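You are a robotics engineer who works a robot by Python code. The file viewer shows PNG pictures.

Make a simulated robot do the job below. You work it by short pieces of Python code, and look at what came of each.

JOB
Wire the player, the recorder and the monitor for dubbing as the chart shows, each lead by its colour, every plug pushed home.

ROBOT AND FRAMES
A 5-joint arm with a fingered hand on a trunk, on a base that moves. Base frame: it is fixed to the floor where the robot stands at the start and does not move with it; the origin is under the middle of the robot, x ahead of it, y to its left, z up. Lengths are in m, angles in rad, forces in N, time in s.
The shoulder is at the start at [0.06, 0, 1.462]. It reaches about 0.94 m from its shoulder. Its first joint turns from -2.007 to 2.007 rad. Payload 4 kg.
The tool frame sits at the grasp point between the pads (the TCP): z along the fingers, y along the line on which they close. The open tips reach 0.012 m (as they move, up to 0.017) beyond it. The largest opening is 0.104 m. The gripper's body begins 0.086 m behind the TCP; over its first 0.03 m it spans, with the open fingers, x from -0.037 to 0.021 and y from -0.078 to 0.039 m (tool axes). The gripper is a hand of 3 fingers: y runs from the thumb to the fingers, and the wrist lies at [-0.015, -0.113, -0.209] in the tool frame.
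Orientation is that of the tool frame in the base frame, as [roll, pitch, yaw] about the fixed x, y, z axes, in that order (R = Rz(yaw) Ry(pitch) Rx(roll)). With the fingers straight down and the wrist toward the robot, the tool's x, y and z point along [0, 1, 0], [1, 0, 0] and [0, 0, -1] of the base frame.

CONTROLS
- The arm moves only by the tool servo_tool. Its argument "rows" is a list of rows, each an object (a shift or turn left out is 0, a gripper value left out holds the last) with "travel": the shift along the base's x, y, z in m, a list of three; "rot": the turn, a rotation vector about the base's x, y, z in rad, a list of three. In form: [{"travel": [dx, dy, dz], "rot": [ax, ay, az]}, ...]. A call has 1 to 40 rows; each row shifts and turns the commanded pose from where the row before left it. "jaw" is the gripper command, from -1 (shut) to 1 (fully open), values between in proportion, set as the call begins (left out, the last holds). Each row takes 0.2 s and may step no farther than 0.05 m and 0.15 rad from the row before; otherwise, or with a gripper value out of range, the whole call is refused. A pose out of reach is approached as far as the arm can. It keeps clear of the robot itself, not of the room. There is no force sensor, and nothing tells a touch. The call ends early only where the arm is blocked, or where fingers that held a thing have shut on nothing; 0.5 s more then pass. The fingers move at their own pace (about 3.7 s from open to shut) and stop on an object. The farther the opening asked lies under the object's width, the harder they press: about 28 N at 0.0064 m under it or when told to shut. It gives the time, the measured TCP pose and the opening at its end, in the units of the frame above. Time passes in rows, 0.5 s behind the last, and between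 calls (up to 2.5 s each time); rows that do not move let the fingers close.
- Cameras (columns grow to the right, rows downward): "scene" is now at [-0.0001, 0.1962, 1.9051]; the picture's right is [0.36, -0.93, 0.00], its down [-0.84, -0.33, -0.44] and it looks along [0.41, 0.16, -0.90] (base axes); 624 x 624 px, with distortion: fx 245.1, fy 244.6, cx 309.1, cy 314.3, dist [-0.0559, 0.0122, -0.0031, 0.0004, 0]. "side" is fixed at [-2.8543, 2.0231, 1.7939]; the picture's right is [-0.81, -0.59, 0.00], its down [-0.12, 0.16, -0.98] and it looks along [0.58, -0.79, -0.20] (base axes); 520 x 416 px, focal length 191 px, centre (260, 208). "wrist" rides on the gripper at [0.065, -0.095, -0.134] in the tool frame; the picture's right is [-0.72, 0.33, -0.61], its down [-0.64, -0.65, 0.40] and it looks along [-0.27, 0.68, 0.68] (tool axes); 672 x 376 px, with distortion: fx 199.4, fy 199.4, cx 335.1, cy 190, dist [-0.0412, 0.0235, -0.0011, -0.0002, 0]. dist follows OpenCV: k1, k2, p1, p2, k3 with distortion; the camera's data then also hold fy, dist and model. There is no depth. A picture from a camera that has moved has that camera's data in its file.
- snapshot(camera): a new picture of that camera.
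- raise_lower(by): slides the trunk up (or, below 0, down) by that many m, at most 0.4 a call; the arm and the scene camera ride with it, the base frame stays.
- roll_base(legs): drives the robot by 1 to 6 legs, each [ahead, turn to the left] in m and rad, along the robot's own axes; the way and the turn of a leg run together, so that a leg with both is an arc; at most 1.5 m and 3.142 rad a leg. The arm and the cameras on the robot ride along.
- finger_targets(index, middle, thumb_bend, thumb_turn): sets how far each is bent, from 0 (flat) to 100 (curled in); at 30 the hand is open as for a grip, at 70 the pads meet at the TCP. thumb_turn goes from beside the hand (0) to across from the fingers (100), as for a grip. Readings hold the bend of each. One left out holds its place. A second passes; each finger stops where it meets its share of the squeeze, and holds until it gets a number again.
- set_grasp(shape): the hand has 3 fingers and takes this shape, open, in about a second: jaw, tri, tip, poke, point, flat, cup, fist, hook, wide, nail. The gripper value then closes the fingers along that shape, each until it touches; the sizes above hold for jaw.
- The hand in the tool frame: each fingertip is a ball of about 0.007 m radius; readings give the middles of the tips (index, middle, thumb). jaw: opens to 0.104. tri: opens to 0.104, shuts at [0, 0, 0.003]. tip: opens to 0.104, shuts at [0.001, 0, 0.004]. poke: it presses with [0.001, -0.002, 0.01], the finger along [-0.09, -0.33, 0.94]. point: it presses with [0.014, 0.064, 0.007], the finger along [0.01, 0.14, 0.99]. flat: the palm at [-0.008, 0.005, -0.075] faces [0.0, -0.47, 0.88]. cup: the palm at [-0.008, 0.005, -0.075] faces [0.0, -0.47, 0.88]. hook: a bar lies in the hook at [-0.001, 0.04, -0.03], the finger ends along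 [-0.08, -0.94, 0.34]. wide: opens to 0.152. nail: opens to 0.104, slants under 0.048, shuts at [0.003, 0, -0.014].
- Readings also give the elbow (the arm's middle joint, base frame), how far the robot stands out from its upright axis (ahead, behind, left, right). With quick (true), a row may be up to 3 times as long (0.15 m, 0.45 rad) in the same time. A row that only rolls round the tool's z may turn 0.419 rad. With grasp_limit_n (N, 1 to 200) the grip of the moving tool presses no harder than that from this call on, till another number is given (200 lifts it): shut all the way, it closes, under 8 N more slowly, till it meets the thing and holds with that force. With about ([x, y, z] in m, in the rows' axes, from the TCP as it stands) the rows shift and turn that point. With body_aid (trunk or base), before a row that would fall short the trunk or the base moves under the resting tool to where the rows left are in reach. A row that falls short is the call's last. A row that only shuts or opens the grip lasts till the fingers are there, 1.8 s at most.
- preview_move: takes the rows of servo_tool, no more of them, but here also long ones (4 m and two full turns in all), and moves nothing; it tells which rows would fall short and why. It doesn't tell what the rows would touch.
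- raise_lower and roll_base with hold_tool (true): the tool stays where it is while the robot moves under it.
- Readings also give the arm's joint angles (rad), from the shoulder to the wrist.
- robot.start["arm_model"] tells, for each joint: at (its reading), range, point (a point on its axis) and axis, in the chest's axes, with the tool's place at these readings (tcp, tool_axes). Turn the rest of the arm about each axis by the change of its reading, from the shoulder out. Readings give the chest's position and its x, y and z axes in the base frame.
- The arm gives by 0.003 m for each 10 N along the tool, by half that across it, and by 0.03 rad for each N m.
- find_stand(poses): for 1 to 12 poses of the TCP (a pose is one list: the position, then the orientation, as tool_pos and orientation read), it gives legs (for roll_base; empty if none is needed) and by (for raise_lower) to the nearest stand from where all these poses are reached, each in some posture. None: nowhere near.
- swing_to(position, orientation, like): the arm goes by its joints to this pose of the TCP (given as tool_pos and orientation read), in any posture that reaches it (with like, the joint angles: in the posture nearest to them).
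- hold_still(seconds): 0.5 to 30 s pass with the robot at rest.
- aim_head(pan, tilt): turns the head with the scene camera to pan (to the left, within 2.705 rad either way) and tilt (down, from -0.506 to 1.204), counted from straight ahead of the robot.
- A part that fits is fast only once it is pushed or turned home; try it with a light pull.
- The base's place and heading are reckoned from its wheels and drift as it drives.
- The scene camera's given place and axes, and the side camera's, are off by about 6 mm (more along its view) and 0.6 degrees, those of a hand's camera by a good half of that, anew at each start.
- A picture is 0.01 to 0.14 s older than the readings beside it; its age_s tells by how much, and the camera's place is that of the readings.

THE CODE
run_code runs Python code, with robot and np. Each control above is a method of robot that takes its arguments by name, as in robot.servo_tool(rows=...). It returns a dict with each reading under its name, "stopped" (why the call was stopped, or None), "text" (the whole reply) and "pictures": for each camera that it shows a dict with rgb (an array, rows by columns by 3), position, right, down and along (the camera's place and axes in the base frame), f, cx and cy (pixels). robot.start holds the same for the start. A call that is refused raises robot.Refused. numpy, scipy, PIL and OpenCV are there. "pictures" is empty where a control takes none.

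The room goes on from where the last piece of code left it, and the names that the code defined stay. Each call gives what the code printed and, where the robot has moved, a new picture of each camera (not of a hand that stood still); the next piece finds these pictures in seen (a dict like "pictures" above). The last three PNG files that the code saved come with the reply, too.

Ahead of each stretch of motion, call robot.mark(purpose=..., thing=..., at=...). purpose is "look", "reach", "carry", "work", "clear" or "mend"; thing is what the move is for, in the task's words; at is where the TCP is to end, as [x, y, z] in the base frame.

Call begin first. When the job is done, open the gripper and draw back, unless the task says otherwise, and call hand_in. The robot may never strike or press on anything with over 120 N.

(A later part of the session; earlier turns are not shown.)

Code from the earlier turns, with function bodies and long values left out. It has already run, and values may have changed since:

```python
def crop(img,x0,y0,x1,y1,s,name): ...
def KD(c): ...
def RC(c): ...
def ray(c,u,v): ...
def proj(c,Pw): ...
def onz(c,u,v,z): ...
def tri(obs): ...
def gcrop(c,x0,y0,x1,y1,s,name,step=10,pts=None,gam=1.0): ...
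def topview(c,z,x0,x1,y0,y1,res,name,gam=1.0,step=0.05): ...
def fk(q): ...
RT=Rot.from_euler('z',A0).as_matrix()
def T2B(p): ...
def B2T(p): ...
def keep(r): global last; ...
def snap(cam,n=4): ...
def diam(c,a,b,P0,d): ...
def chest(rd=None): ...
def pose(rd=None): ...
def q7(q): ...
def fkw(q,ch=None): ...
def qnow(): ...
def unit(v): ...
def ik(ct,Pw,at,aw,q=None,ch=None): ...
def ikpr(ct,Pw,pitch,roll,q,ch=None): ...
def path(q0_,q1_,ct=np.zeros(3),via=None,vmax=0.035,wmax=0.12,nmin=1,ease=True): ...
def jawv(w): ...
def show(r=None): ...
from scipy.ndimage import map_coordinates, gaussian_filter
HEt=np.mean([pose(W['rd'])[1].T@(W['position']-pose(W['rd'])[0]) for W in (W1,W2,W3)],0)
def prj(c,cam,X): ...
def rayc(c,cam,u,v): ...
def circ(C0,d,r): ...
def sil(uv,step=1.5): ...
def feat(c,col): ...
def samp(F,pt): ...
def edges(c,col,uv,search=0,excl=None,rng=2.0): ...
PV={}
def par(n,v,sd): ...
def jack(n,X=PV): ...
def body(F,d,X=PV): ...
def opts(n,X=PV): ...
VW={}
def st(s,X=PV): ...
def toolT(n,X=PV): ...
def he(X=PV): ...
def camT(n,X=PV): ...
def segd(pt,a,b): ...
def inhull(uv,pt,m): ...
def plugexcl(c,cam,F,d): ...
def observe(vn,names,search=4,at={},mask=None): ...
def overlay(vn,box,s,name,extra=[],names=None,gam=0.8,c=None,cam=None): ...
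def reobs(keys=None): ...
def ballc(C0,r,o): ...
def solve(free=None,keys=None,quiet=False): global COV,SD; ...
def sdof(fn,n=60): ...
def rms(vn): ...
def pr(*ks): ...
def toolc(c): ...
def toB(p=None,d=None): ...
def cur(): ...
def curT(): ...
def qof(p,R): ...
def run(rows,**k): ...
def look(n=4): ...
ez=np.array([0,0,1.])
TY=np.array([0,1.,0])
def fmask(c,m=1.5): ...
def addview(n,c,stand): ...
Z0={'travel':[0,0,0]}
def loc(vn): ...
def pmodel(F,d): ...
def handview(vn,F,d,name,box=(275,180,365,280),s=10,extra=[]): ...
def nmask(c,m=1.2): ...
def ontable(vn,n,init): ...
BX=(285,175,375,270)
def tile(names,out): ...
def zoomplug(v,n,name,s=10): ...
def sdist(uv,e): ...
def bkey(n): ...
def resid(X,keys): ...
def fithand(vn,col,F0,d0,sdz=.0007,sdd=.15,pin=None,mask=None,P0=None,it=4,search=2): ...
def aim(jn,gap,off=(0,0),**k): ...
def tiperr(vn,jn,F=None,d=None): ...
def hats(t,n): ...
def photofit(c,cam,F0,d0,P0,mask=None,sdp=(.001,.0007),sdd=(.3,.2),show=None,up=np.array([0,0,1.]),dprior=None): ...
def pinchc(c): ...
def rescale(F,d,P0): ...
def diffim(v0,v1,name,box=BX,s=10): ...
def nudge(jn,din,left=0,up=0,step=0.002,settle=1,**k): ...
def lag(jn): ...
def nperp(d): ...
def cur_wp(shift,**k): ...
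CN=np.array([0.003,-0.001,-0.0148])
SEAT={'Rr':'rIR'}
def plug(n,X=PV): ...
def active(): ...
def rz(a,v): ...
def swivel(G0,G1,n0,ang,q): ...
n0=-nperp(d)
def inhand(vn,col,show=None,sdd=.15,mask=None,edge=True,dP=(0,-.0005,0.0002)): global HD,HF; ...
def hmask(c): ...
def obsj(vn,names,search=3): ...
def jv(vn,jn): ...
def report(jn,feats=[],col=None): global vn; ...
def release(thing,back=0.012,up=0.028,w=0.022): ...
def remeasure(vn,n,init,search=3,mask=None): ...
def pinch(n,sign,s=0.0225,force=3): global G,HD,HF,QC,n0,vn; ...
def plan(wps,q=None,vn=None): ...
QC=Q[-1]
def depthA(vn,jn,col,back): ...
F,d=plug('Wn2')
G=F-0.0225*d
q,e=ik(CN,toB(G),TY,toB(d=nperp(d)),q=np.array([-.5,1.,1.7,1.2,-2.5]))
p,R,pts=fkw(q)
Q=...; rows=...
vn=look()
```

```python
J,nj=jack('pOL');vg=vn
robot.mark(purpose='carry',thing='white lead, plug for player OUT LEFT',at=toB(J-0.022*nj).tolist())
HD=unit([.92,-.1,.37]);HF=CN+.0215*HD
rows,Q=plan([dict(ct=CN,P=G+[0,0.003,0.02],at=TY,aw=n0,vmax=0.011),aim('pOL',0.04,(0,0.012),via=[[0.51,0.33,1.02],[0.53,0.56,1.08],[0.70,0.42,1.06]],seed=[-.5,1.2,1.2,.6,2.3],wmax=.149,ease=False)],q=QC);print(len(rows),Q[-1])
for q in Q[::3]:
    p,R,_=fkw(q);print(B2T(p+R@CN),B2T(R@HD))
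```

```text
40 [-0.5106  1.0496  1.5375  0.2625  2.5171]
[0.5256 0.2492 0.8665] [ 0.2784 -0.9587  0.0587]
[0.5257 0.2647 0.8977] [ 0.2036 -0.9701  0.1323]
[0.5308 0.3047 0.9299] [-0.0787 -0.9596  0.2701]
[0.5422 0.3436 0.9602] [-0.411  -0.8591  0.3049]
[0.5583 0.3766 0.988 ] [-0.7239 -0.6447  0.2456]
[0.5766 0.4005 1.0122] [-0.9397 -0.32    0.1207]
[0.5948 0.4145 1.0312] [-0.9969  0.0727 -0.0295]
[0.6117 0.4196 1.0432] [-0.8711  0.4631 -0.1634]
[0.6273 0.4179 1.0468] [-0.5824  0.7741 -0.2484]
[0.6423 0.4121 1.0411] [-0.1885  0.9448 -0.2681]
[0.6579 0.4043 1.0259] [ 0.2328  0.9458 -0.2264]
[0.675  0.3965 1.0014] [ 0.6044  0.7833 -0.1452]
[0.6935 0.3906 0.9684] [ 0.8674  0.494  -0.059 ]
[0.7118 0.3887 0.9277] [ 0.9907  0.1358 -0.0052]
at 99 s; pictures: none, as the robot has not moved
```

```python
run([Z0]+rows[:31],jaw=-1,grasp_limit_n=16)
vn=look();HF,HD=fithand(vn,'w',HF,HD);handview(vn,HF,HD,'a.png',BX,8)
gcrop(VW[vn]['S'],290,210,420,340,8,'b.png',step=20,gam=.8)
```

```text
t 106.2 stopped None TCP(T) [0.6589 0.4051 1.009 ] ori [-2.505, -0.035, 1.359] w 0.0057 bend [75.0, 100.0, 50.0, 100.0] 
 tips [[0.0036, 0.008, -0.0138], [-0.0074, -0.0025, -0.0588], [0.0037, -0.0128, -0.0156]] q [-0.527  0.88   1.414  0.813  1.332] chest [0.1238, 0.0839, 1.262]
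in hand F [ 0.0242 -0.0072 -0.0122] d [ 0.9796 -0.1853  0.0776] tip [ 0.0369 -0.0096 -0.0112] grip s 0.0212 off [-0.0015  0.0001] sd [0.0003 0.0004 0.0007 0.0609 0.1114 0.1097] n 23 6 rms 0.81
at 106 s; pictures: scene, wrist, side, a.png, b.png
```

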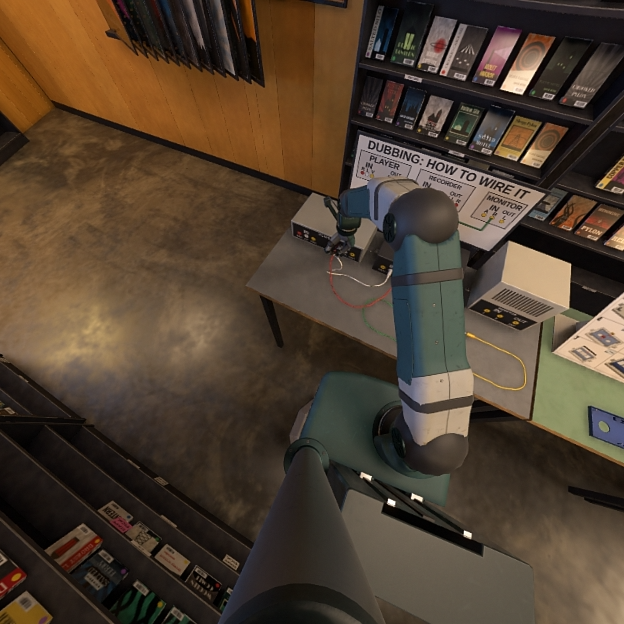

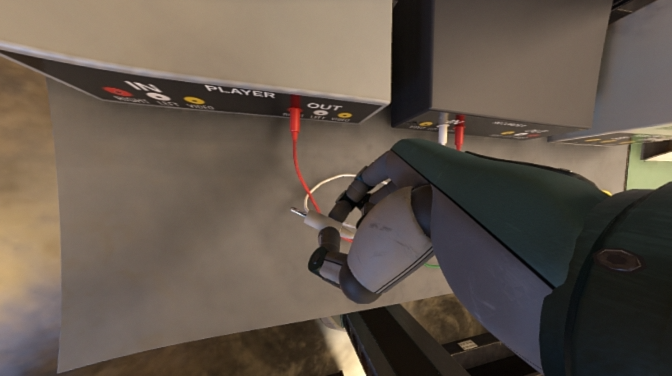

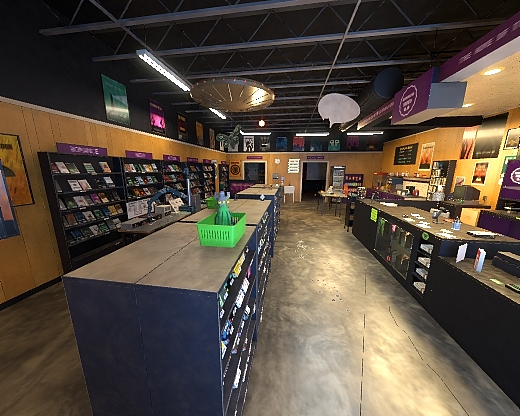

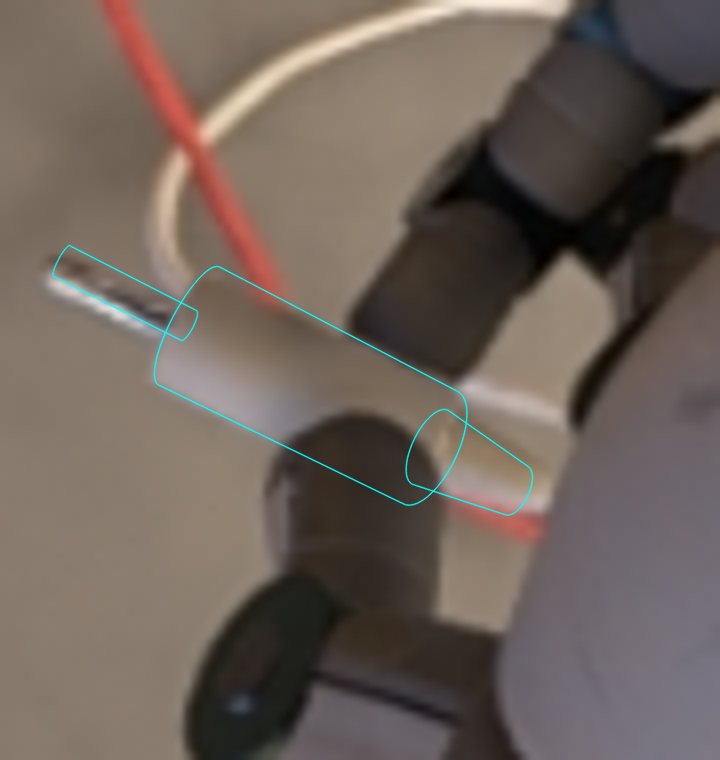

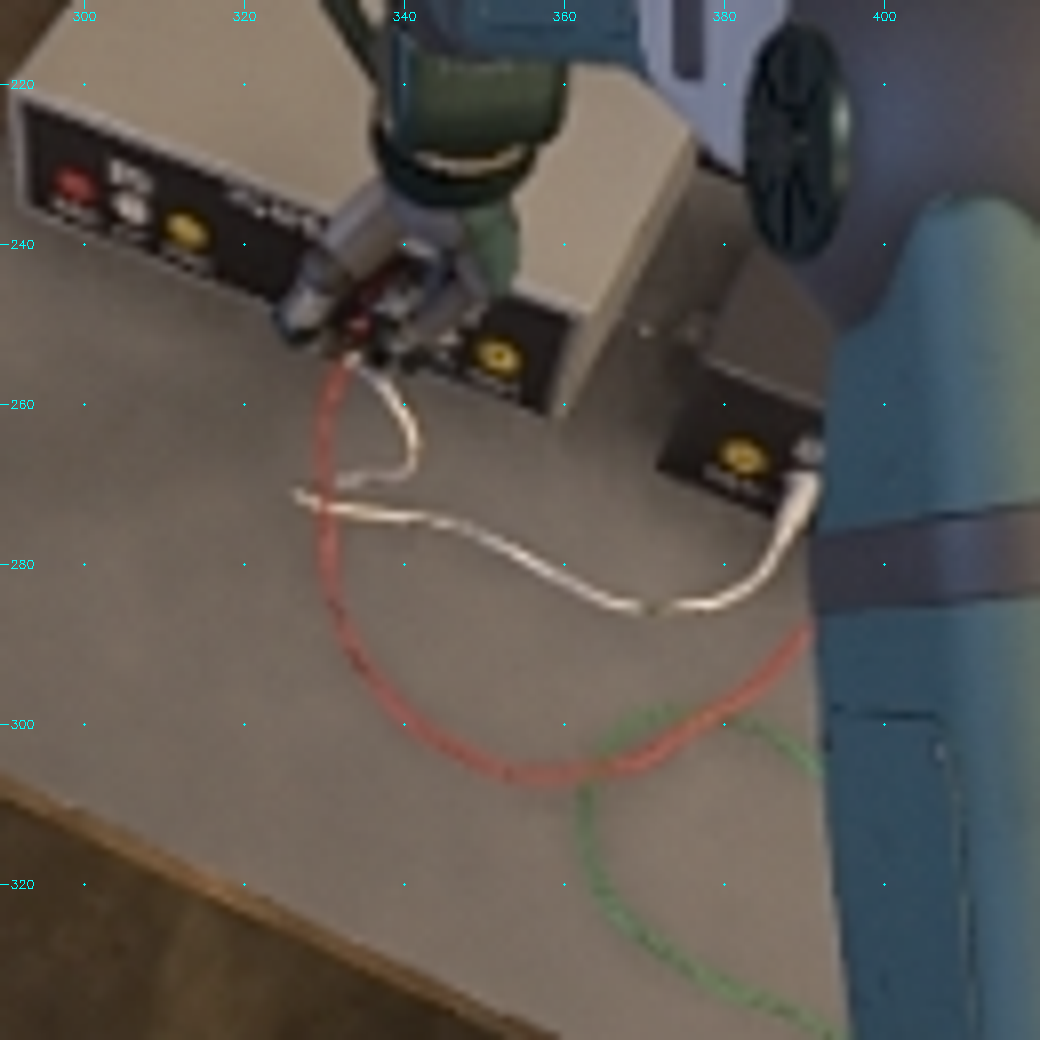

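```python
HD=unit([.95,-.1,.29]);HF=CN+.0215*HD
rows,Q=plan([aim('pOL',0.035,(0,0.003),via=[[0.72,0.41,0.96]],seed=[-.5,1.2,1.2,.6,2.3],wmax=.149,vmax=.025)]);print(len(rows))
run(rows+[Z0,Z0])
vn=look(8);obsj(vn,['pOR','pOL','pOV','pIV'],2);loc(vn);inhand(vn,'w',show='a.png');tiperr(vn,'pOL')
handview(vn,HF,HD,'b.png',BX,8)
gcrop(VW[vn]['S'],290,210,420,340,8,'c.png',step=20,gam=.8)
```

```text
10
t 109.3 stopped None TCP(T) [0.7214 0.3999 0.8928] ori [-2.339, -0.131, 0.211] w 0.0052 bend [75.0, 100.0, 50.0, 100.0] 
 tips [[0.0044, 0.0075, -0.0126], [-0.0073, -0.0035, -0.0593], [0.0038, -0.0123, -0.0149]] q [-0.503  1.094  1.436  0.407  2.445] chest [0.1239, 0.084, 1.262]
pOR:0.22(13) pOL:0.08(37) pOV:0.07(38) pIV:0.12(53)
corr [-0.0001  0.0009  0.0005  0.0002  0.0002  0.0001]
in hand F [ 0.0236 -0.005  -0.0071] d [ 0.9581 -0.1046  0.2666] tip [ 0.036  -0.0063 -0.0036] grip s 0.0204 off [-0.0005 -0.    ] sd [0.0002 0.0004 0.0006 0.0417 0.0673 0.0867] n 37 10 rms 0.46
photo F [ 0.0213 -0.0008 -0.0016] d [0.848  0.0891 0.5224] tip [0.0323 0.0003 0.0052] s 0.0204 off [-0.0004  0.0003] blur [ 0.6437  1.0519 -0.0594] sd [0.     0.0001 0.0001 0.0018 0.003 ] rms 0.47
=> F [ 0.0221 -0.0022 -0.0034] d [0.8963 0.0249 0.4428] tip [ 0.0337 -0.0019  0.0024]
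pin end from jack (in,left,up) mm [-36.9   2.7  -3.8] axis (left,up) deg [  1.7 -11.7]
at 109 s; pictures: scene, wrist, side, a.png, b.png, c.png
```

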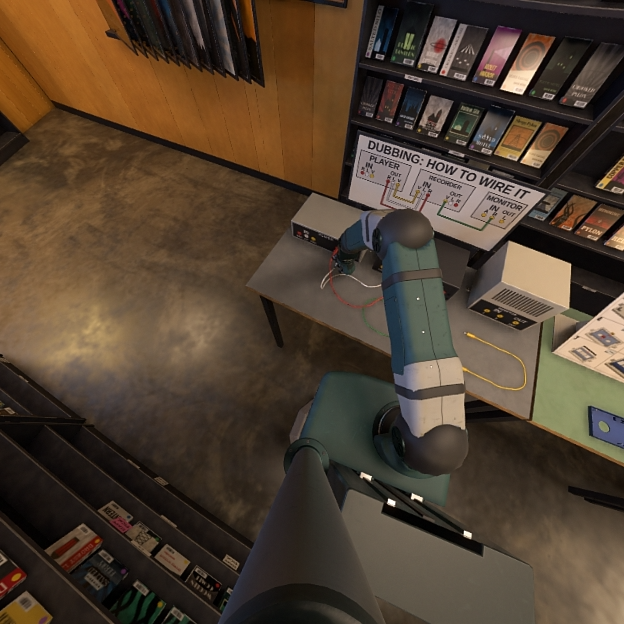

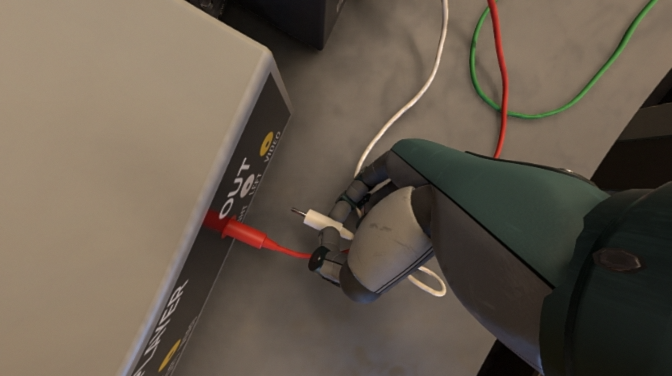

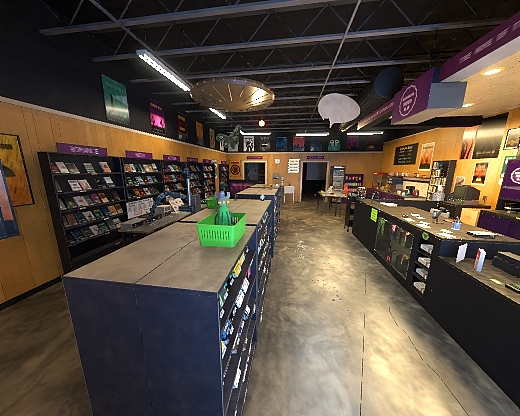

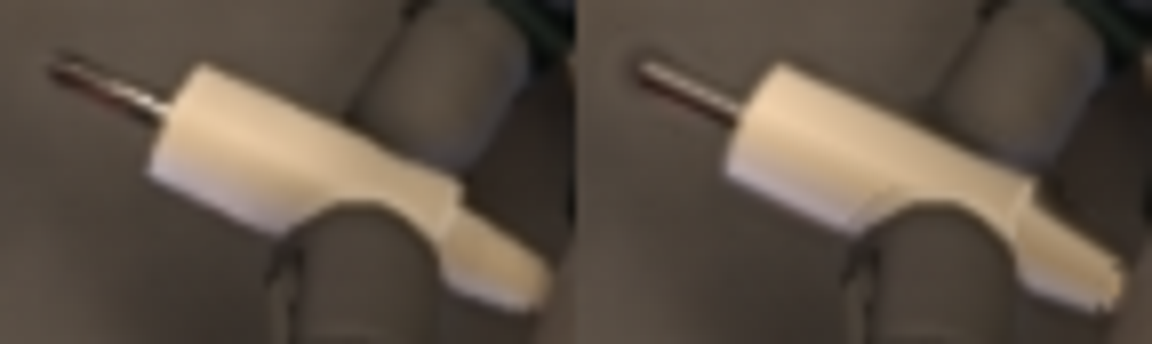

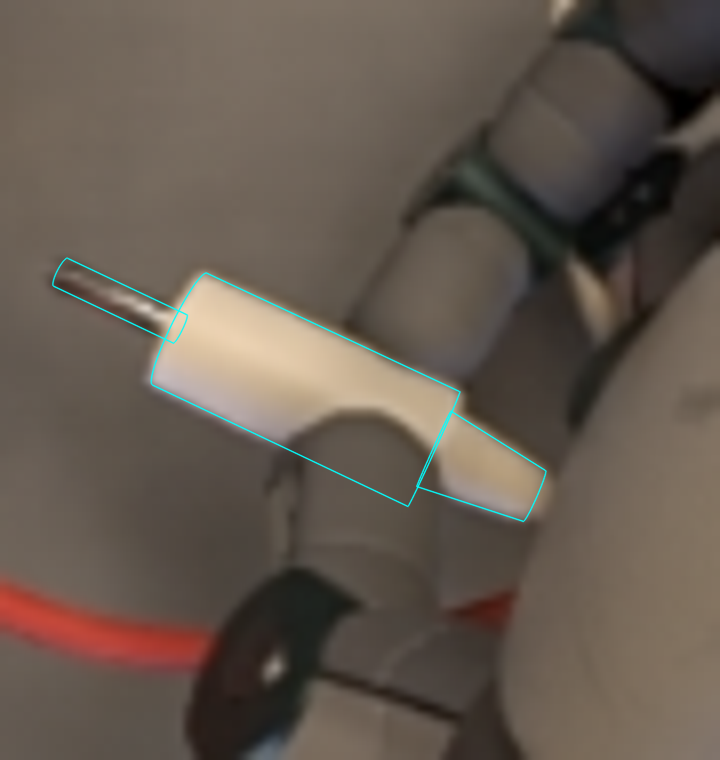

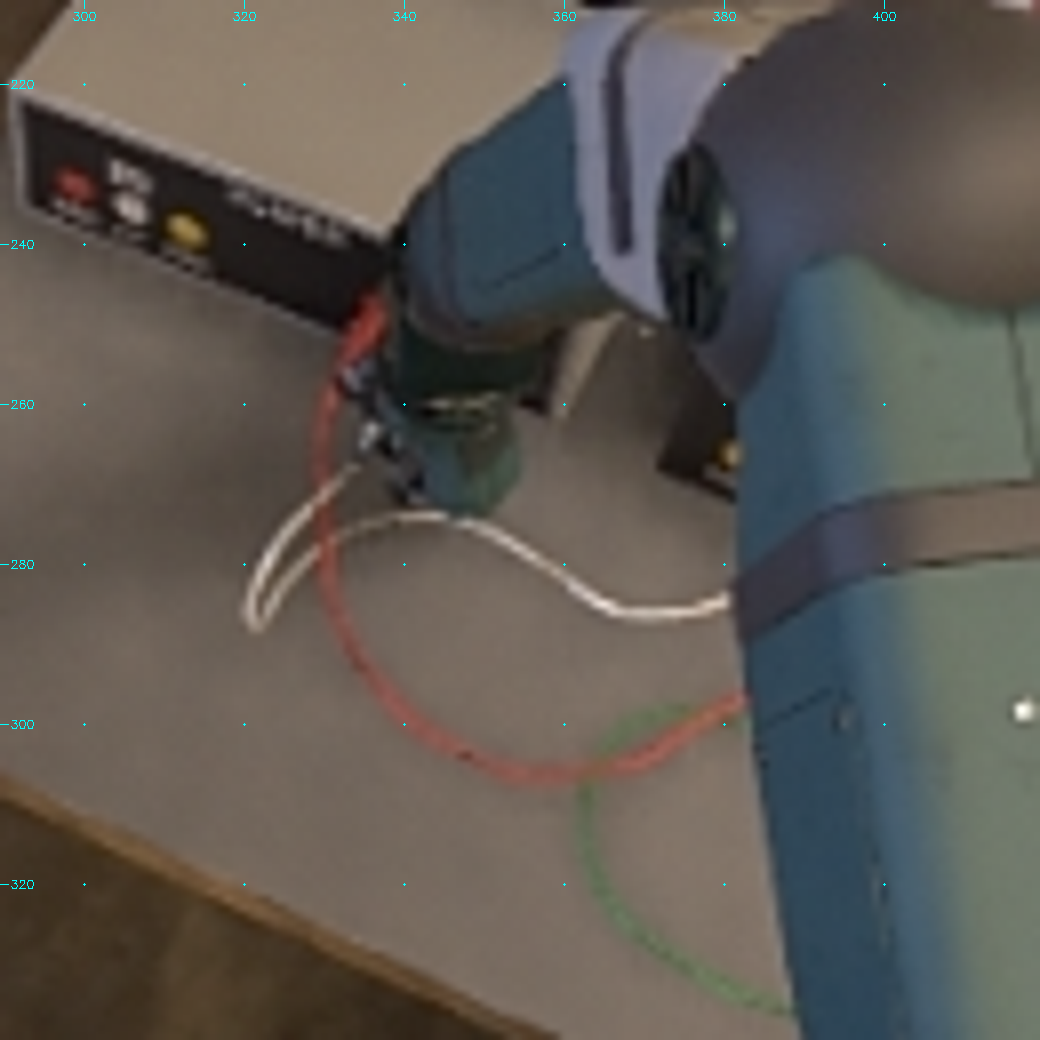

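```python
def sag(vn,F,d,col='w'):
    c=VW[vn];Y=c['fl']@[.299,.587,.114] if col=='w' else c['fl'][...,0];ax=prj(c,he(),np.array([F,F-.027*d]));a=unit(ax[0]-ax[1]);n=np.array([a[1],-a[0]])
    out=[]
    for t in np.arange(-6.5,6.6,1.):
        s=np.arange(-3,4,.05);Q=ax[0]+t*n+s[:,None]*a;v=map_coordinates(Y,[Q[:,1],Q[:,0]],order=3);g=-np.gradient(v);w=np.clip(g-.5*g.max(),0,None);out.append((w*s).sum()/w.sum())
    print(np.round(out,2))
p,R=toolT(vg);Fg,dg=np.array([0.0225,-0.0032,-0.0053]),unit([0.907,-0.0475,0.4185]);print('level check',(R@dg)[2],'view dot',dg@unit(he()[0]-Fg))
for v,(F,dm) in ((vg,(Fg,dg)),(vn,(HF,HD))):
    c=VW[v];P0=pinchc(c)+[0,-.0005,.0002];w=unit(P0-he()[0]);w=unit(w-(w@dm)*dm);sag(v,F,dm)
    for a in (-.1,-.04,.04):
        d=unit(dm+a*w);F2,d2=photofit(c,he(),P0+((F-P0)@dm)*d,d,P0,nmask(c),sdp=(.00012,.00012));print('   dot',d2@unit(he()[0]-F2))
crop(VW[vg]['rgb'],285,200,360,250,15,'a.png');crop(VW[vn]['rgb'],285,200,360,250,15,'b.png')
```

```text
level check 0.003466109472954471 view dot -0.08750251543231494
[0.12 0.29 0.46 0.45 0.61 1.19 1.5  0.75 0.68 0.78 0.68 0.52 0.41 0.31]
photo F [ 0.0222 -0.0034 -0.005 ] d [ 0.9057 -0.0515  0.4208] tip [ 0.034  -0.0041  0.0005] s 0.0212 off [-0.0001  0.0001] blur [ 0.5524  1.0407 -0.0235] sd [0.     0.0001 0.0001 0.0029 0.0046] rms 0.51
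   dot -0.0865135246877888
photo F [ 0.0219 -0.0031 -0.0046] d [ 0.8949 -0.0327  0.4451] tip [ 0.0335 -0.0035  0.0012] s 0.0211 off [-0.0002  0.    ] blur [0.5628 1.0521 0.0575] sd [0.     0.0001 0.0001 0.0029 0.0046] rms 0.52
   dot -0.11768560103051019
photo F [ 0.0228 -0.0044 -0.0063] d [ 0.9295 -0.1019  0.3544] tip [ 0.0348 -0.0057 -0.0016] s 0.0214 off [-0.0001  0.0002] blur [0.583  1.0494 0.0777] sd [0.     0.0001 0.0001 0.0009 0.0002] rms 0.50
   dot -0.0011889200058131722
[0.9  1.08 1.27 1.4  1.64 1.87 3.12 1.58 1.62 1.49 1.32 1.43 1.23 0.89]
photo F [ 0.0211 -0.0006 -0.0012] d [0.8356 0.1024 0.5397] tip [0.0319 0.0008 0.0058] s 0.0204 off [-0.0004  0.0002] blur [ 0.6619  1.05   -0.0467] sd [0.     0.0001 0.0001 0.0021 0.0032] rms 0.47
   dot -0.2827722968572981
photo F [ 0.0211 -0.0006 -0.0013] d [0.8363 0.1016 0.5388] tip [0.032  0.0007 0.0057] s 0.0204 off [-0.0004  0.0002] blur [ 0.6604  1.0497 -0.0445] sd [0.     0.0001 0.0001 0.0023 0.0036] rms 0.47
   dot -0.2814675039968344
photo F [ 0.021  -0.0004 -0.0011] d [0.8303 0.1078 0.5468] tip [0.0318 0.001  0.006 ] s 0.0204 off [-0.0003  0.0003] blur [ 0.6592  1.0495 -0.0266] sd [0.     0.0001 0.0001 0.003  0.0043] rms 0.47
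   dot -0.29233695735162973
at 109 s; pictures: a.png, b.png
```

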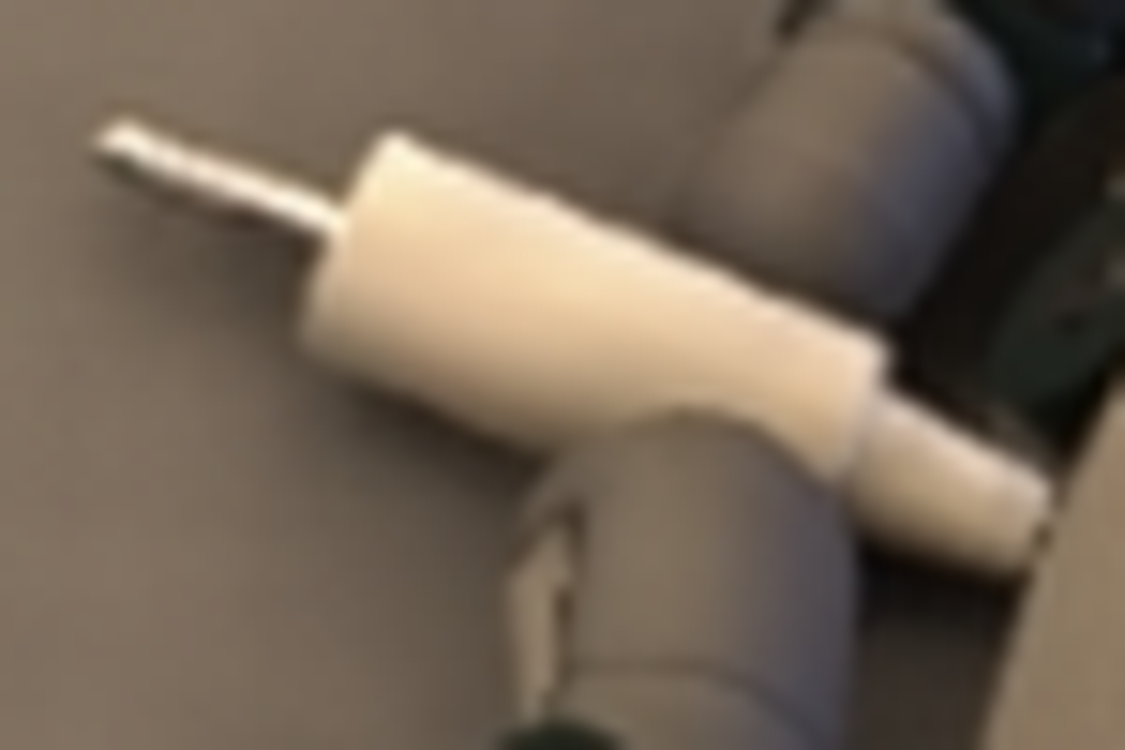

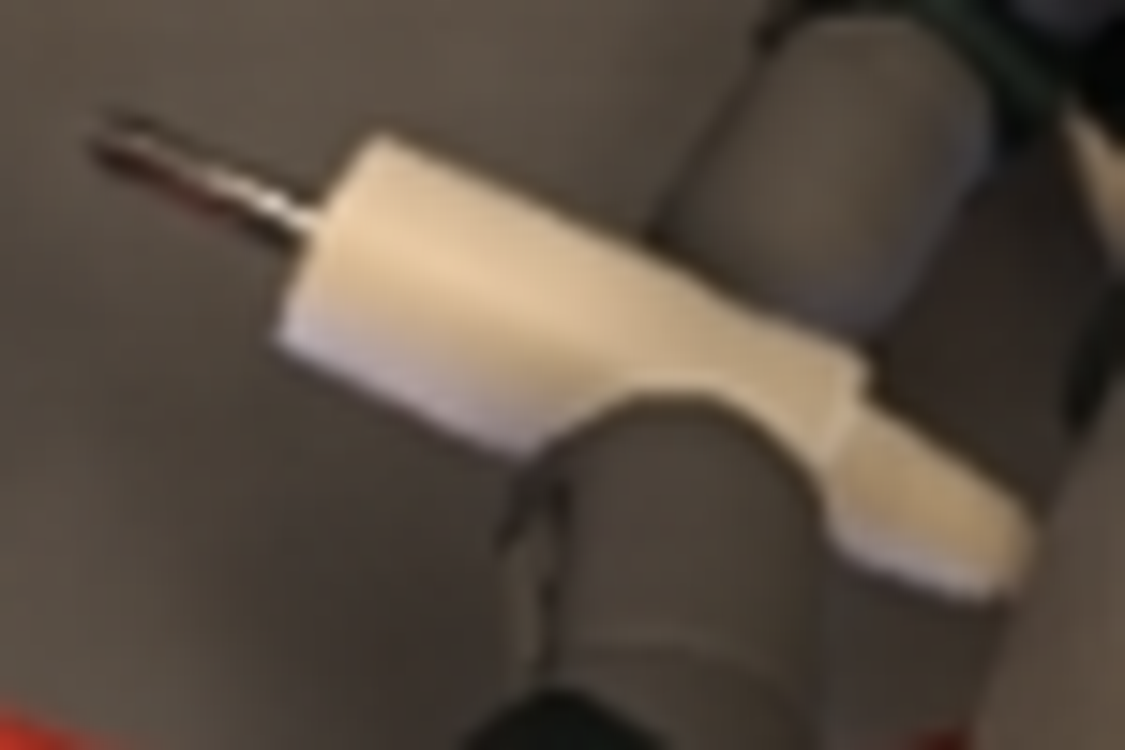

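```python
c=VW[vn];P0=pinchc(c)+[0,-.0005,.0002]
Fa,da=np.array([0.0236,-0.005,-0.0071]),unit([0.9581,-0.1046,0.2666]);Fb,db=np.array([0.0213,-0.0008,-0.0016]),unit([0.848,0.0891,0.5224])
k=0.62;HD=unit(da*(1-k)+db*k);HF=Fa*(1-k)+Fb*k+0.0003*HD;print(HF,HD,HD@unit(he()[0]-HF));tiperr(vn,'pOL')
rows,Q=plan([aim('pOL',0.005,vmax=0.01)],vn=vn);print(RT.T@fkw(Q[-1])[1])
run(rows+[Z0,Z0])
v0=vn;vn=look(8);obsj(vn,['pOR','pOV','pIV'],2);loc(vn);tiperr(vn,'pOL');tiperr(vn,'pOL',*fithand(vn,'w',HF,HD,sdd=.01));print('head',B2T(VW[vn]['S']['position']));lag('pOL');sag(vn,HF,HD)
def mirror(vn,jn,F,d):
    p,R=toolT(vn);J,n=jack(jn);J=R.T@(J+.0005*n-p);n=R.T@n;return [M-2*np.outer((M-J)@n,n) for M in pmodel(F,d)]
handview(vn,HF,HD,'b.png',(230,140,380,270),7,extra=jv(vn,'pOL')+jv(vn,'pOV')+mirror(vn,'pOL',HF,HD))
gcrop(VW[vn],230,140,380,270,7,'c.png',step=50,gam=.7)
```

```text
[ 0.0224 -0.0024 -0.0036] [0.9022 0.0157 0.4311] -0.13605174332317754
pin end from jack (in,left,up) mm [-36.5   2.5  -3.3] axis (left,up) deg [  1.6 -10.8]
[[ 0.9064  0.0232  0.4218]
 [-0.3277 -0.5915  0.7367]
 [ 0.2666 -0.806  -0.5285]]
t 110.6 stopped None TCP(T) [0.755  0.3995 0.8929] ori [-2.154, -0.268, 0.137] w 0.005 bend [75.0, 100.0, 50.0, 100.0] 
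 tips [[0.0044, 0.0075, -0.0126], [-0.0075, -0.0016, -0.0589], [0.0038, -0.0123, -0.0149]] q [-0.475  1.115  1.496  0.098  2.456] chest [0.1239, 0.084, 1.262]
pOR:0.12(10) pOV:0.08(36) pIV:0.14(37)
corr [-0.0001 -0.0003  0.0001 -0.0009  0.      0.0023]
pin end from jack (in,left,up) mm [-4.6  0.9  1.3] axis (left,up) deg [ 0.2 -0.1]
in hand F [ 0.0225 -0.0029 -0.004 ] d [0.9021 0.0114 0.4313] tip [ 0.0343 -0.0028  0.0016] grip s 0.0205 off [-0.0014  0.0001] sd [0.0002 0.0005 0.0007 0.0092 0.0099 0.0783] n 36 12 rms 0.39
pin end from jack (in,left,up) mm [-4.8  0.9  2. ] axis (left,up) deg [0.3 0.1]
head [0.1259 0.2117 1.7052]
aim minus measured (in,left,up) mm [-1.1 -0.6 -0.3]
[0.52 0.7  0.9  1.   1.18 1.14 1.37 1.21 1.11 1.07 0.98 1.1  0.87 0.58]
at 111 s; pictures: scene, wrist, side, b.png, c.png
```

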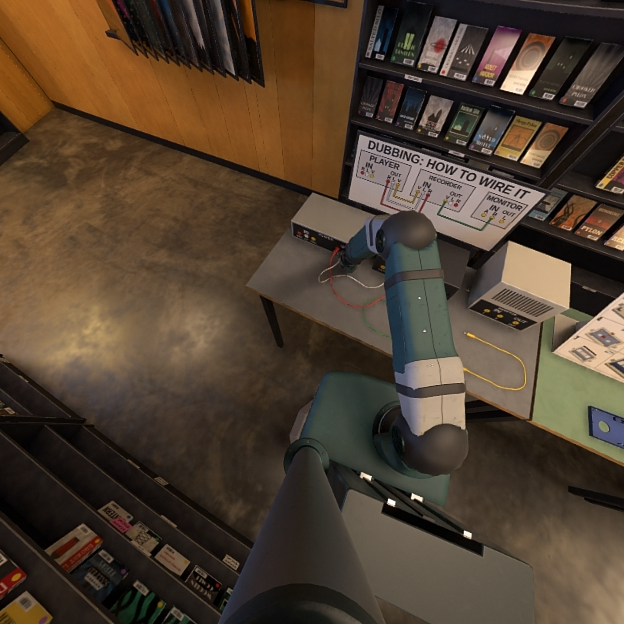

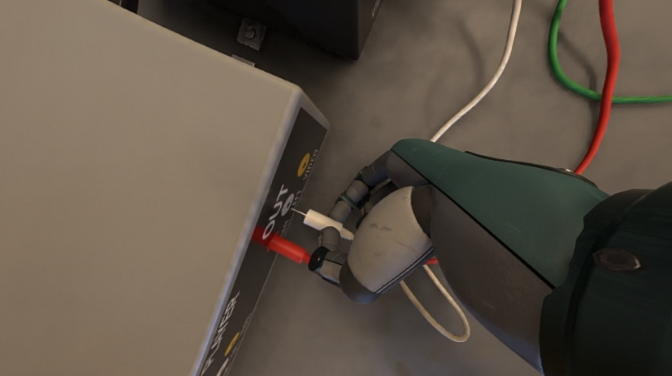

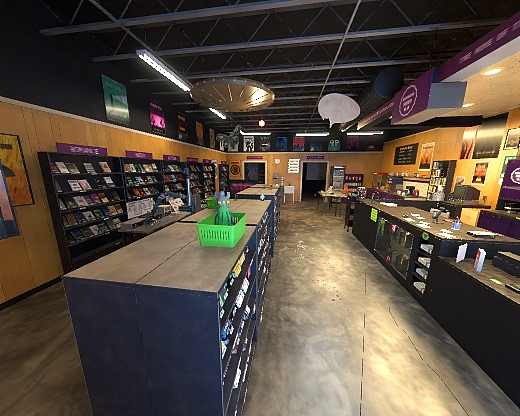

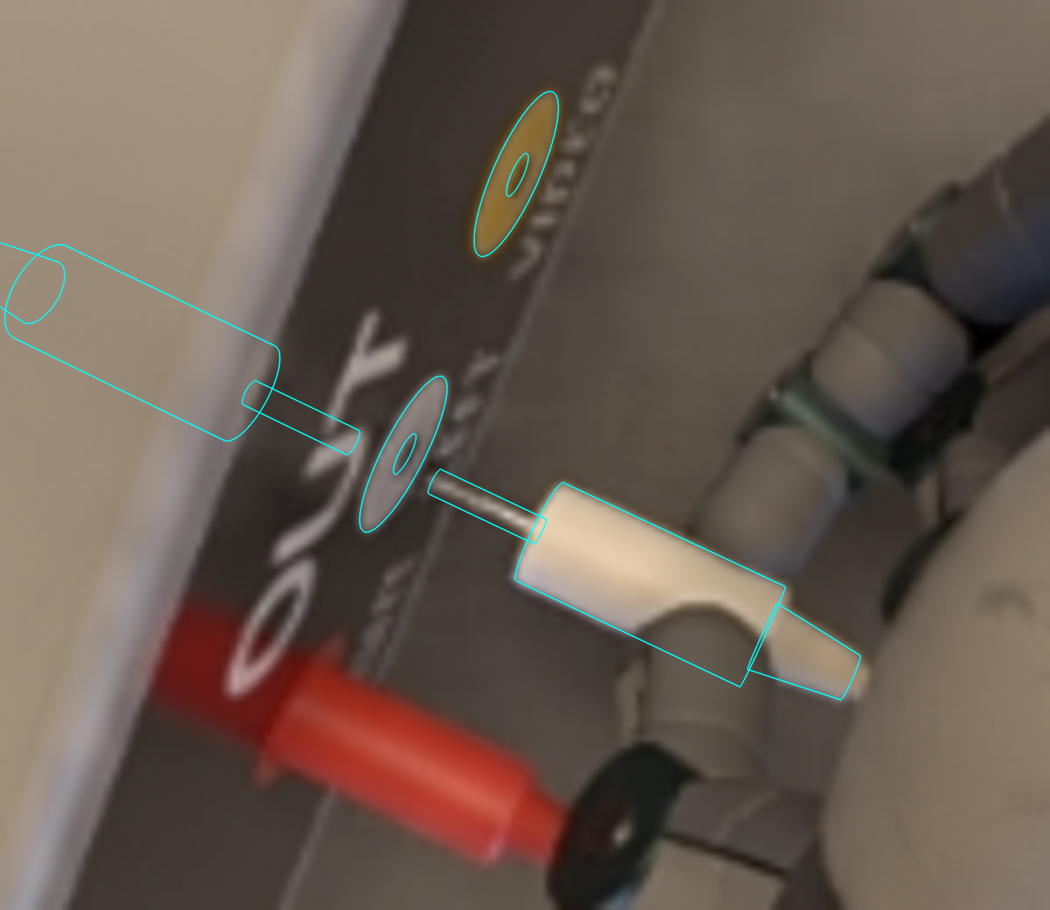

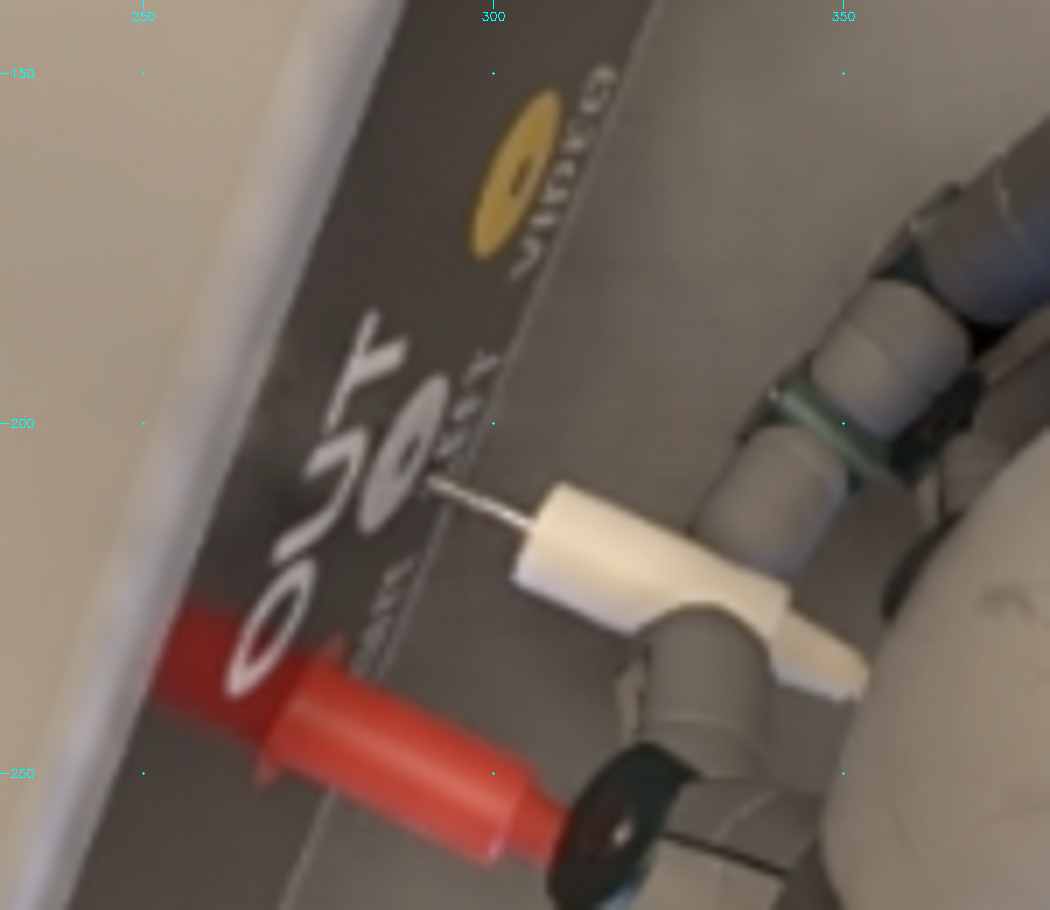

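```python
robot.mark(purpose='work',thing='white plug into player OUT LEFT',at=toB(J-0.022*nj).tolist())
def enter(jn,din,left,up):
    J,n=jack(jn);l=np.cross(ez,n)
    rows=[{'travel':toB(d=0.0015*n+left*l+up*ez).tolist()}]+[{'travel':toB(d=(din-.0015)/3*n).tolist()}]*3+[Z0]
    return run(rows)
enter('pOL',0.0095,-0.0007,-0.0017)
v0=vn;report('pOL',['pOR','pOV','pIV'],'w');lag('pOL');diffim(v0,vn,'a.png',(280,180,390,295),7);sag(vn,HF,HD)
gcrop(VW[vn],250,160,370,270,8,'c.png',step=50,gam=.7)
```

```text
t 112.1 stopped None TCP(T) [0.7635 0.3993 0.8897] ori [-2.157, -0.27, 0.137] w 0.0048 bend [75.0, 100.0, 50.0, 100.0] 
 tips [[0.0028, 0.0084, -0.0129], [-0.0076, -0.0032, -0.0586], [0.0038, -0.0123, -0.0149]] q [-0.468  1.134  1.463  0.115  2.449] chest [0.1235, 0.0838, 1.262]
pOR:0.08(8) pOV:0.13(34) pIV:0.19(38)
corr [ 0.0001  0.0012 -0.0002 -0.0011  0.0002  0.0011]
pin end from jack (in,left,up) mm [ 3.2 -0.3 -0.9] axis (left,up) deg [0.1 0. ]
head [0.1253 0.2116 1.7052]
in hand F [ 0.0218 -0.003  -0.0042] d [0.9043 0.0039 0.4269] tip [ 0.0335 -0.003   0.0013] grip s 0.0205 off [-0.0018  0.0001] sd [0.0002 0.0005 0.0007 0.0287 0.0427 0.0773] n 36 13 rms 0.38
pin end from jack (in,left,up) mm [ 2.3 -0.1  0. ] axis (left,up) deg [0.3 0.7]
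aim minus measured (in,left,up) mm [1.4 1.4 0.2]
[-0.35 -0.38 -0.27 -0.19  0.   -0.08  0.74  0.99 -0.05 -0.05 -0.08 -0.01 -0.18 -0.49]
at 112 s; pictures: scene, wrist, side, b.png, a.png, c.png
```

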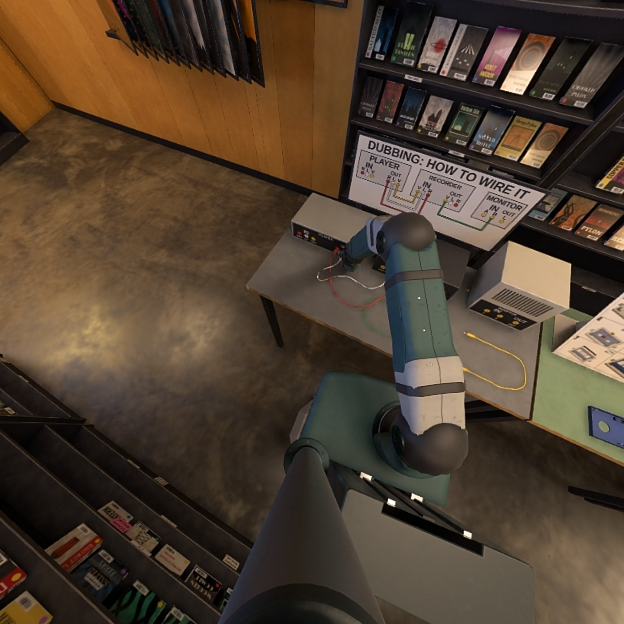

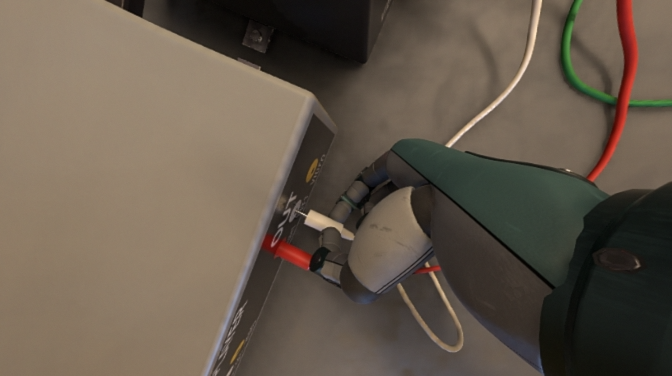

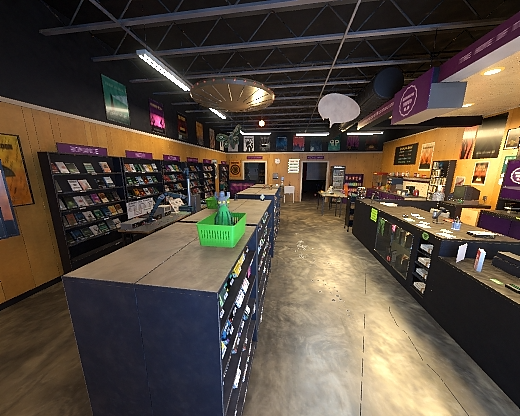

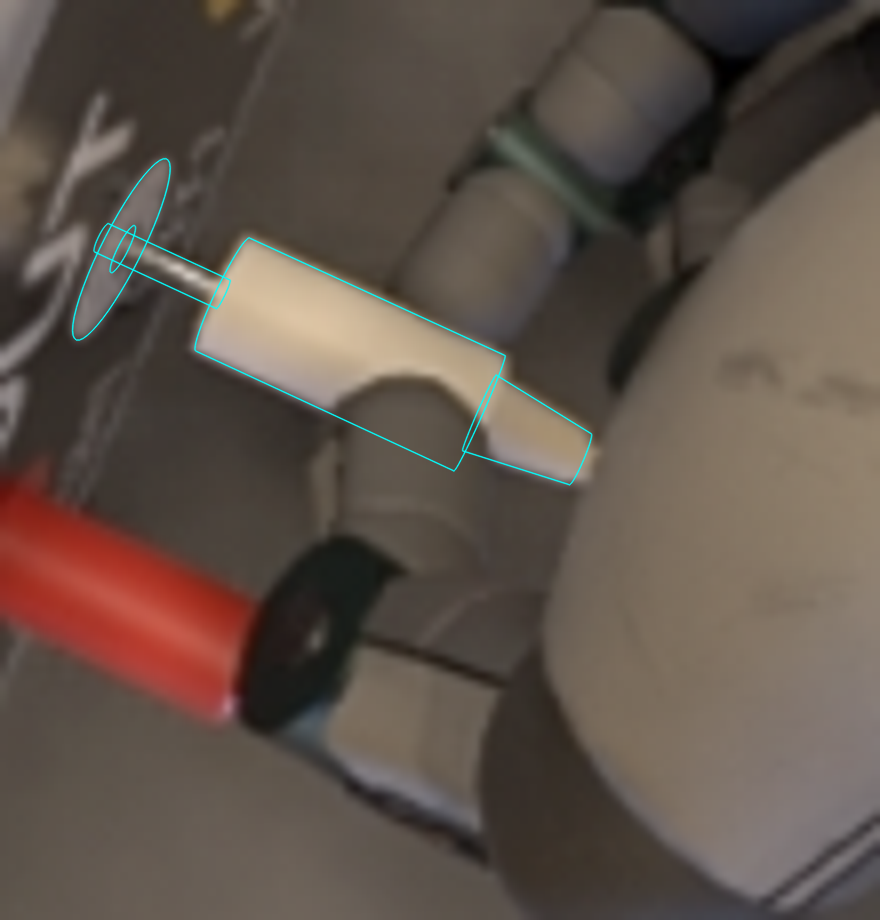

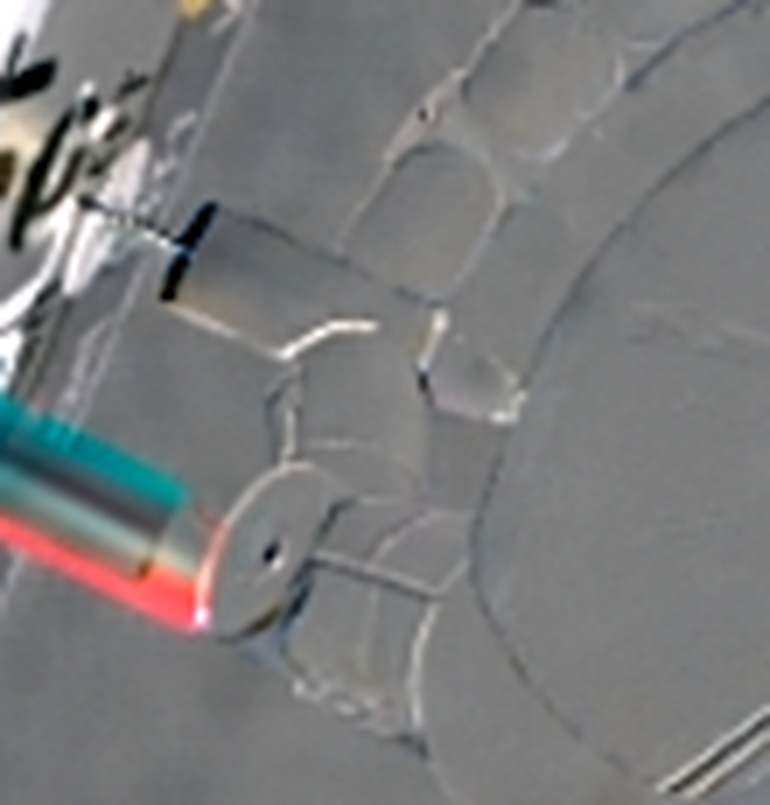

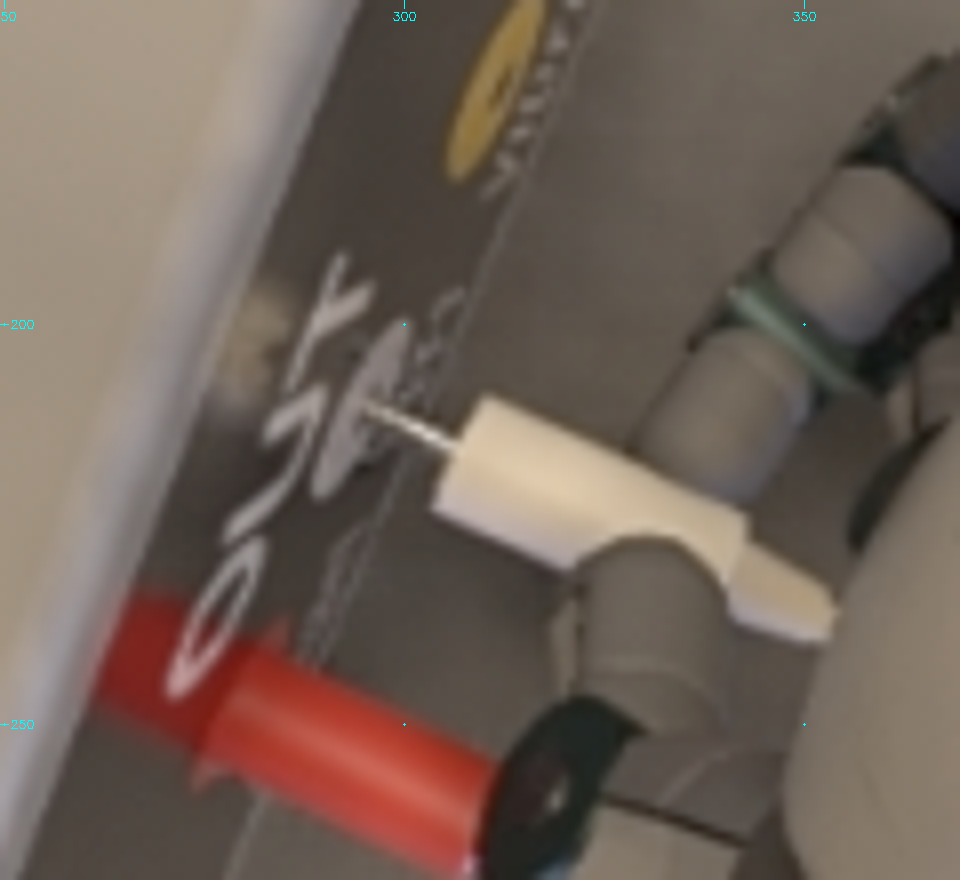

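```python
nudge('pOL',0.0195,0.0005,0.0005,step=0.0028)
report('pOL');lag('pOL');depthA(vn,'pOL','w',.0045)
```

```text
t 113.9 stopped None TCP(T) [0.7779 0.3989 0.8908] ori [-2.163, -0.273, 0.136] w 0.0047 bend [75.0, 100.0, 50.0, 100.0] 
 tips [[0.0041, 0.0079, -0.0132], [-0.0076, -0.0032, -0.0586], [0.0017, -0.0129, -0.0151]] q [-0.454  1.161  1.395  0.161  2.435] chest [0.1219, 0.083, 1.2629]
pin end from jack (in,left,up) mm [18.1 -1.1 -0.9] axis (left,up) deg [-0.1 -0. ]
head [0.1233 0.2114 1.7052]
aim minus measured (in,left,up) mm [5.8 1.4 0.6]
numpy/_core/fromnumeric.py:3860: RuntimeWarning: Mean of empty slice.
  return _methods._mean(a, axis=axis, dtype=dtype,
numpy/_core/_methods.py:144: RuntimeWarning: invalid value encountered in scalar divide
  ret = ret.dtype.type(ret / rcount)
in hand F [ 0.014  -0.0031 -0.0079] d [0.8996 0.0094 0.4367] tip [ 0.0257 -0.003  -0.0022] grip s 0.0123 off [-0.0014  0.0001] sd [0.0002 0.0004 0.0007 0.022  0.0296 0.0926] n 34 0 rms 0.53
pin end from jack (in,left,up) mm [ 8.6 -0.8 -0.2] axis (left,up) deg [0.4 0. ]
at 114 s; pictures: scene, wrist, side, b.png
```

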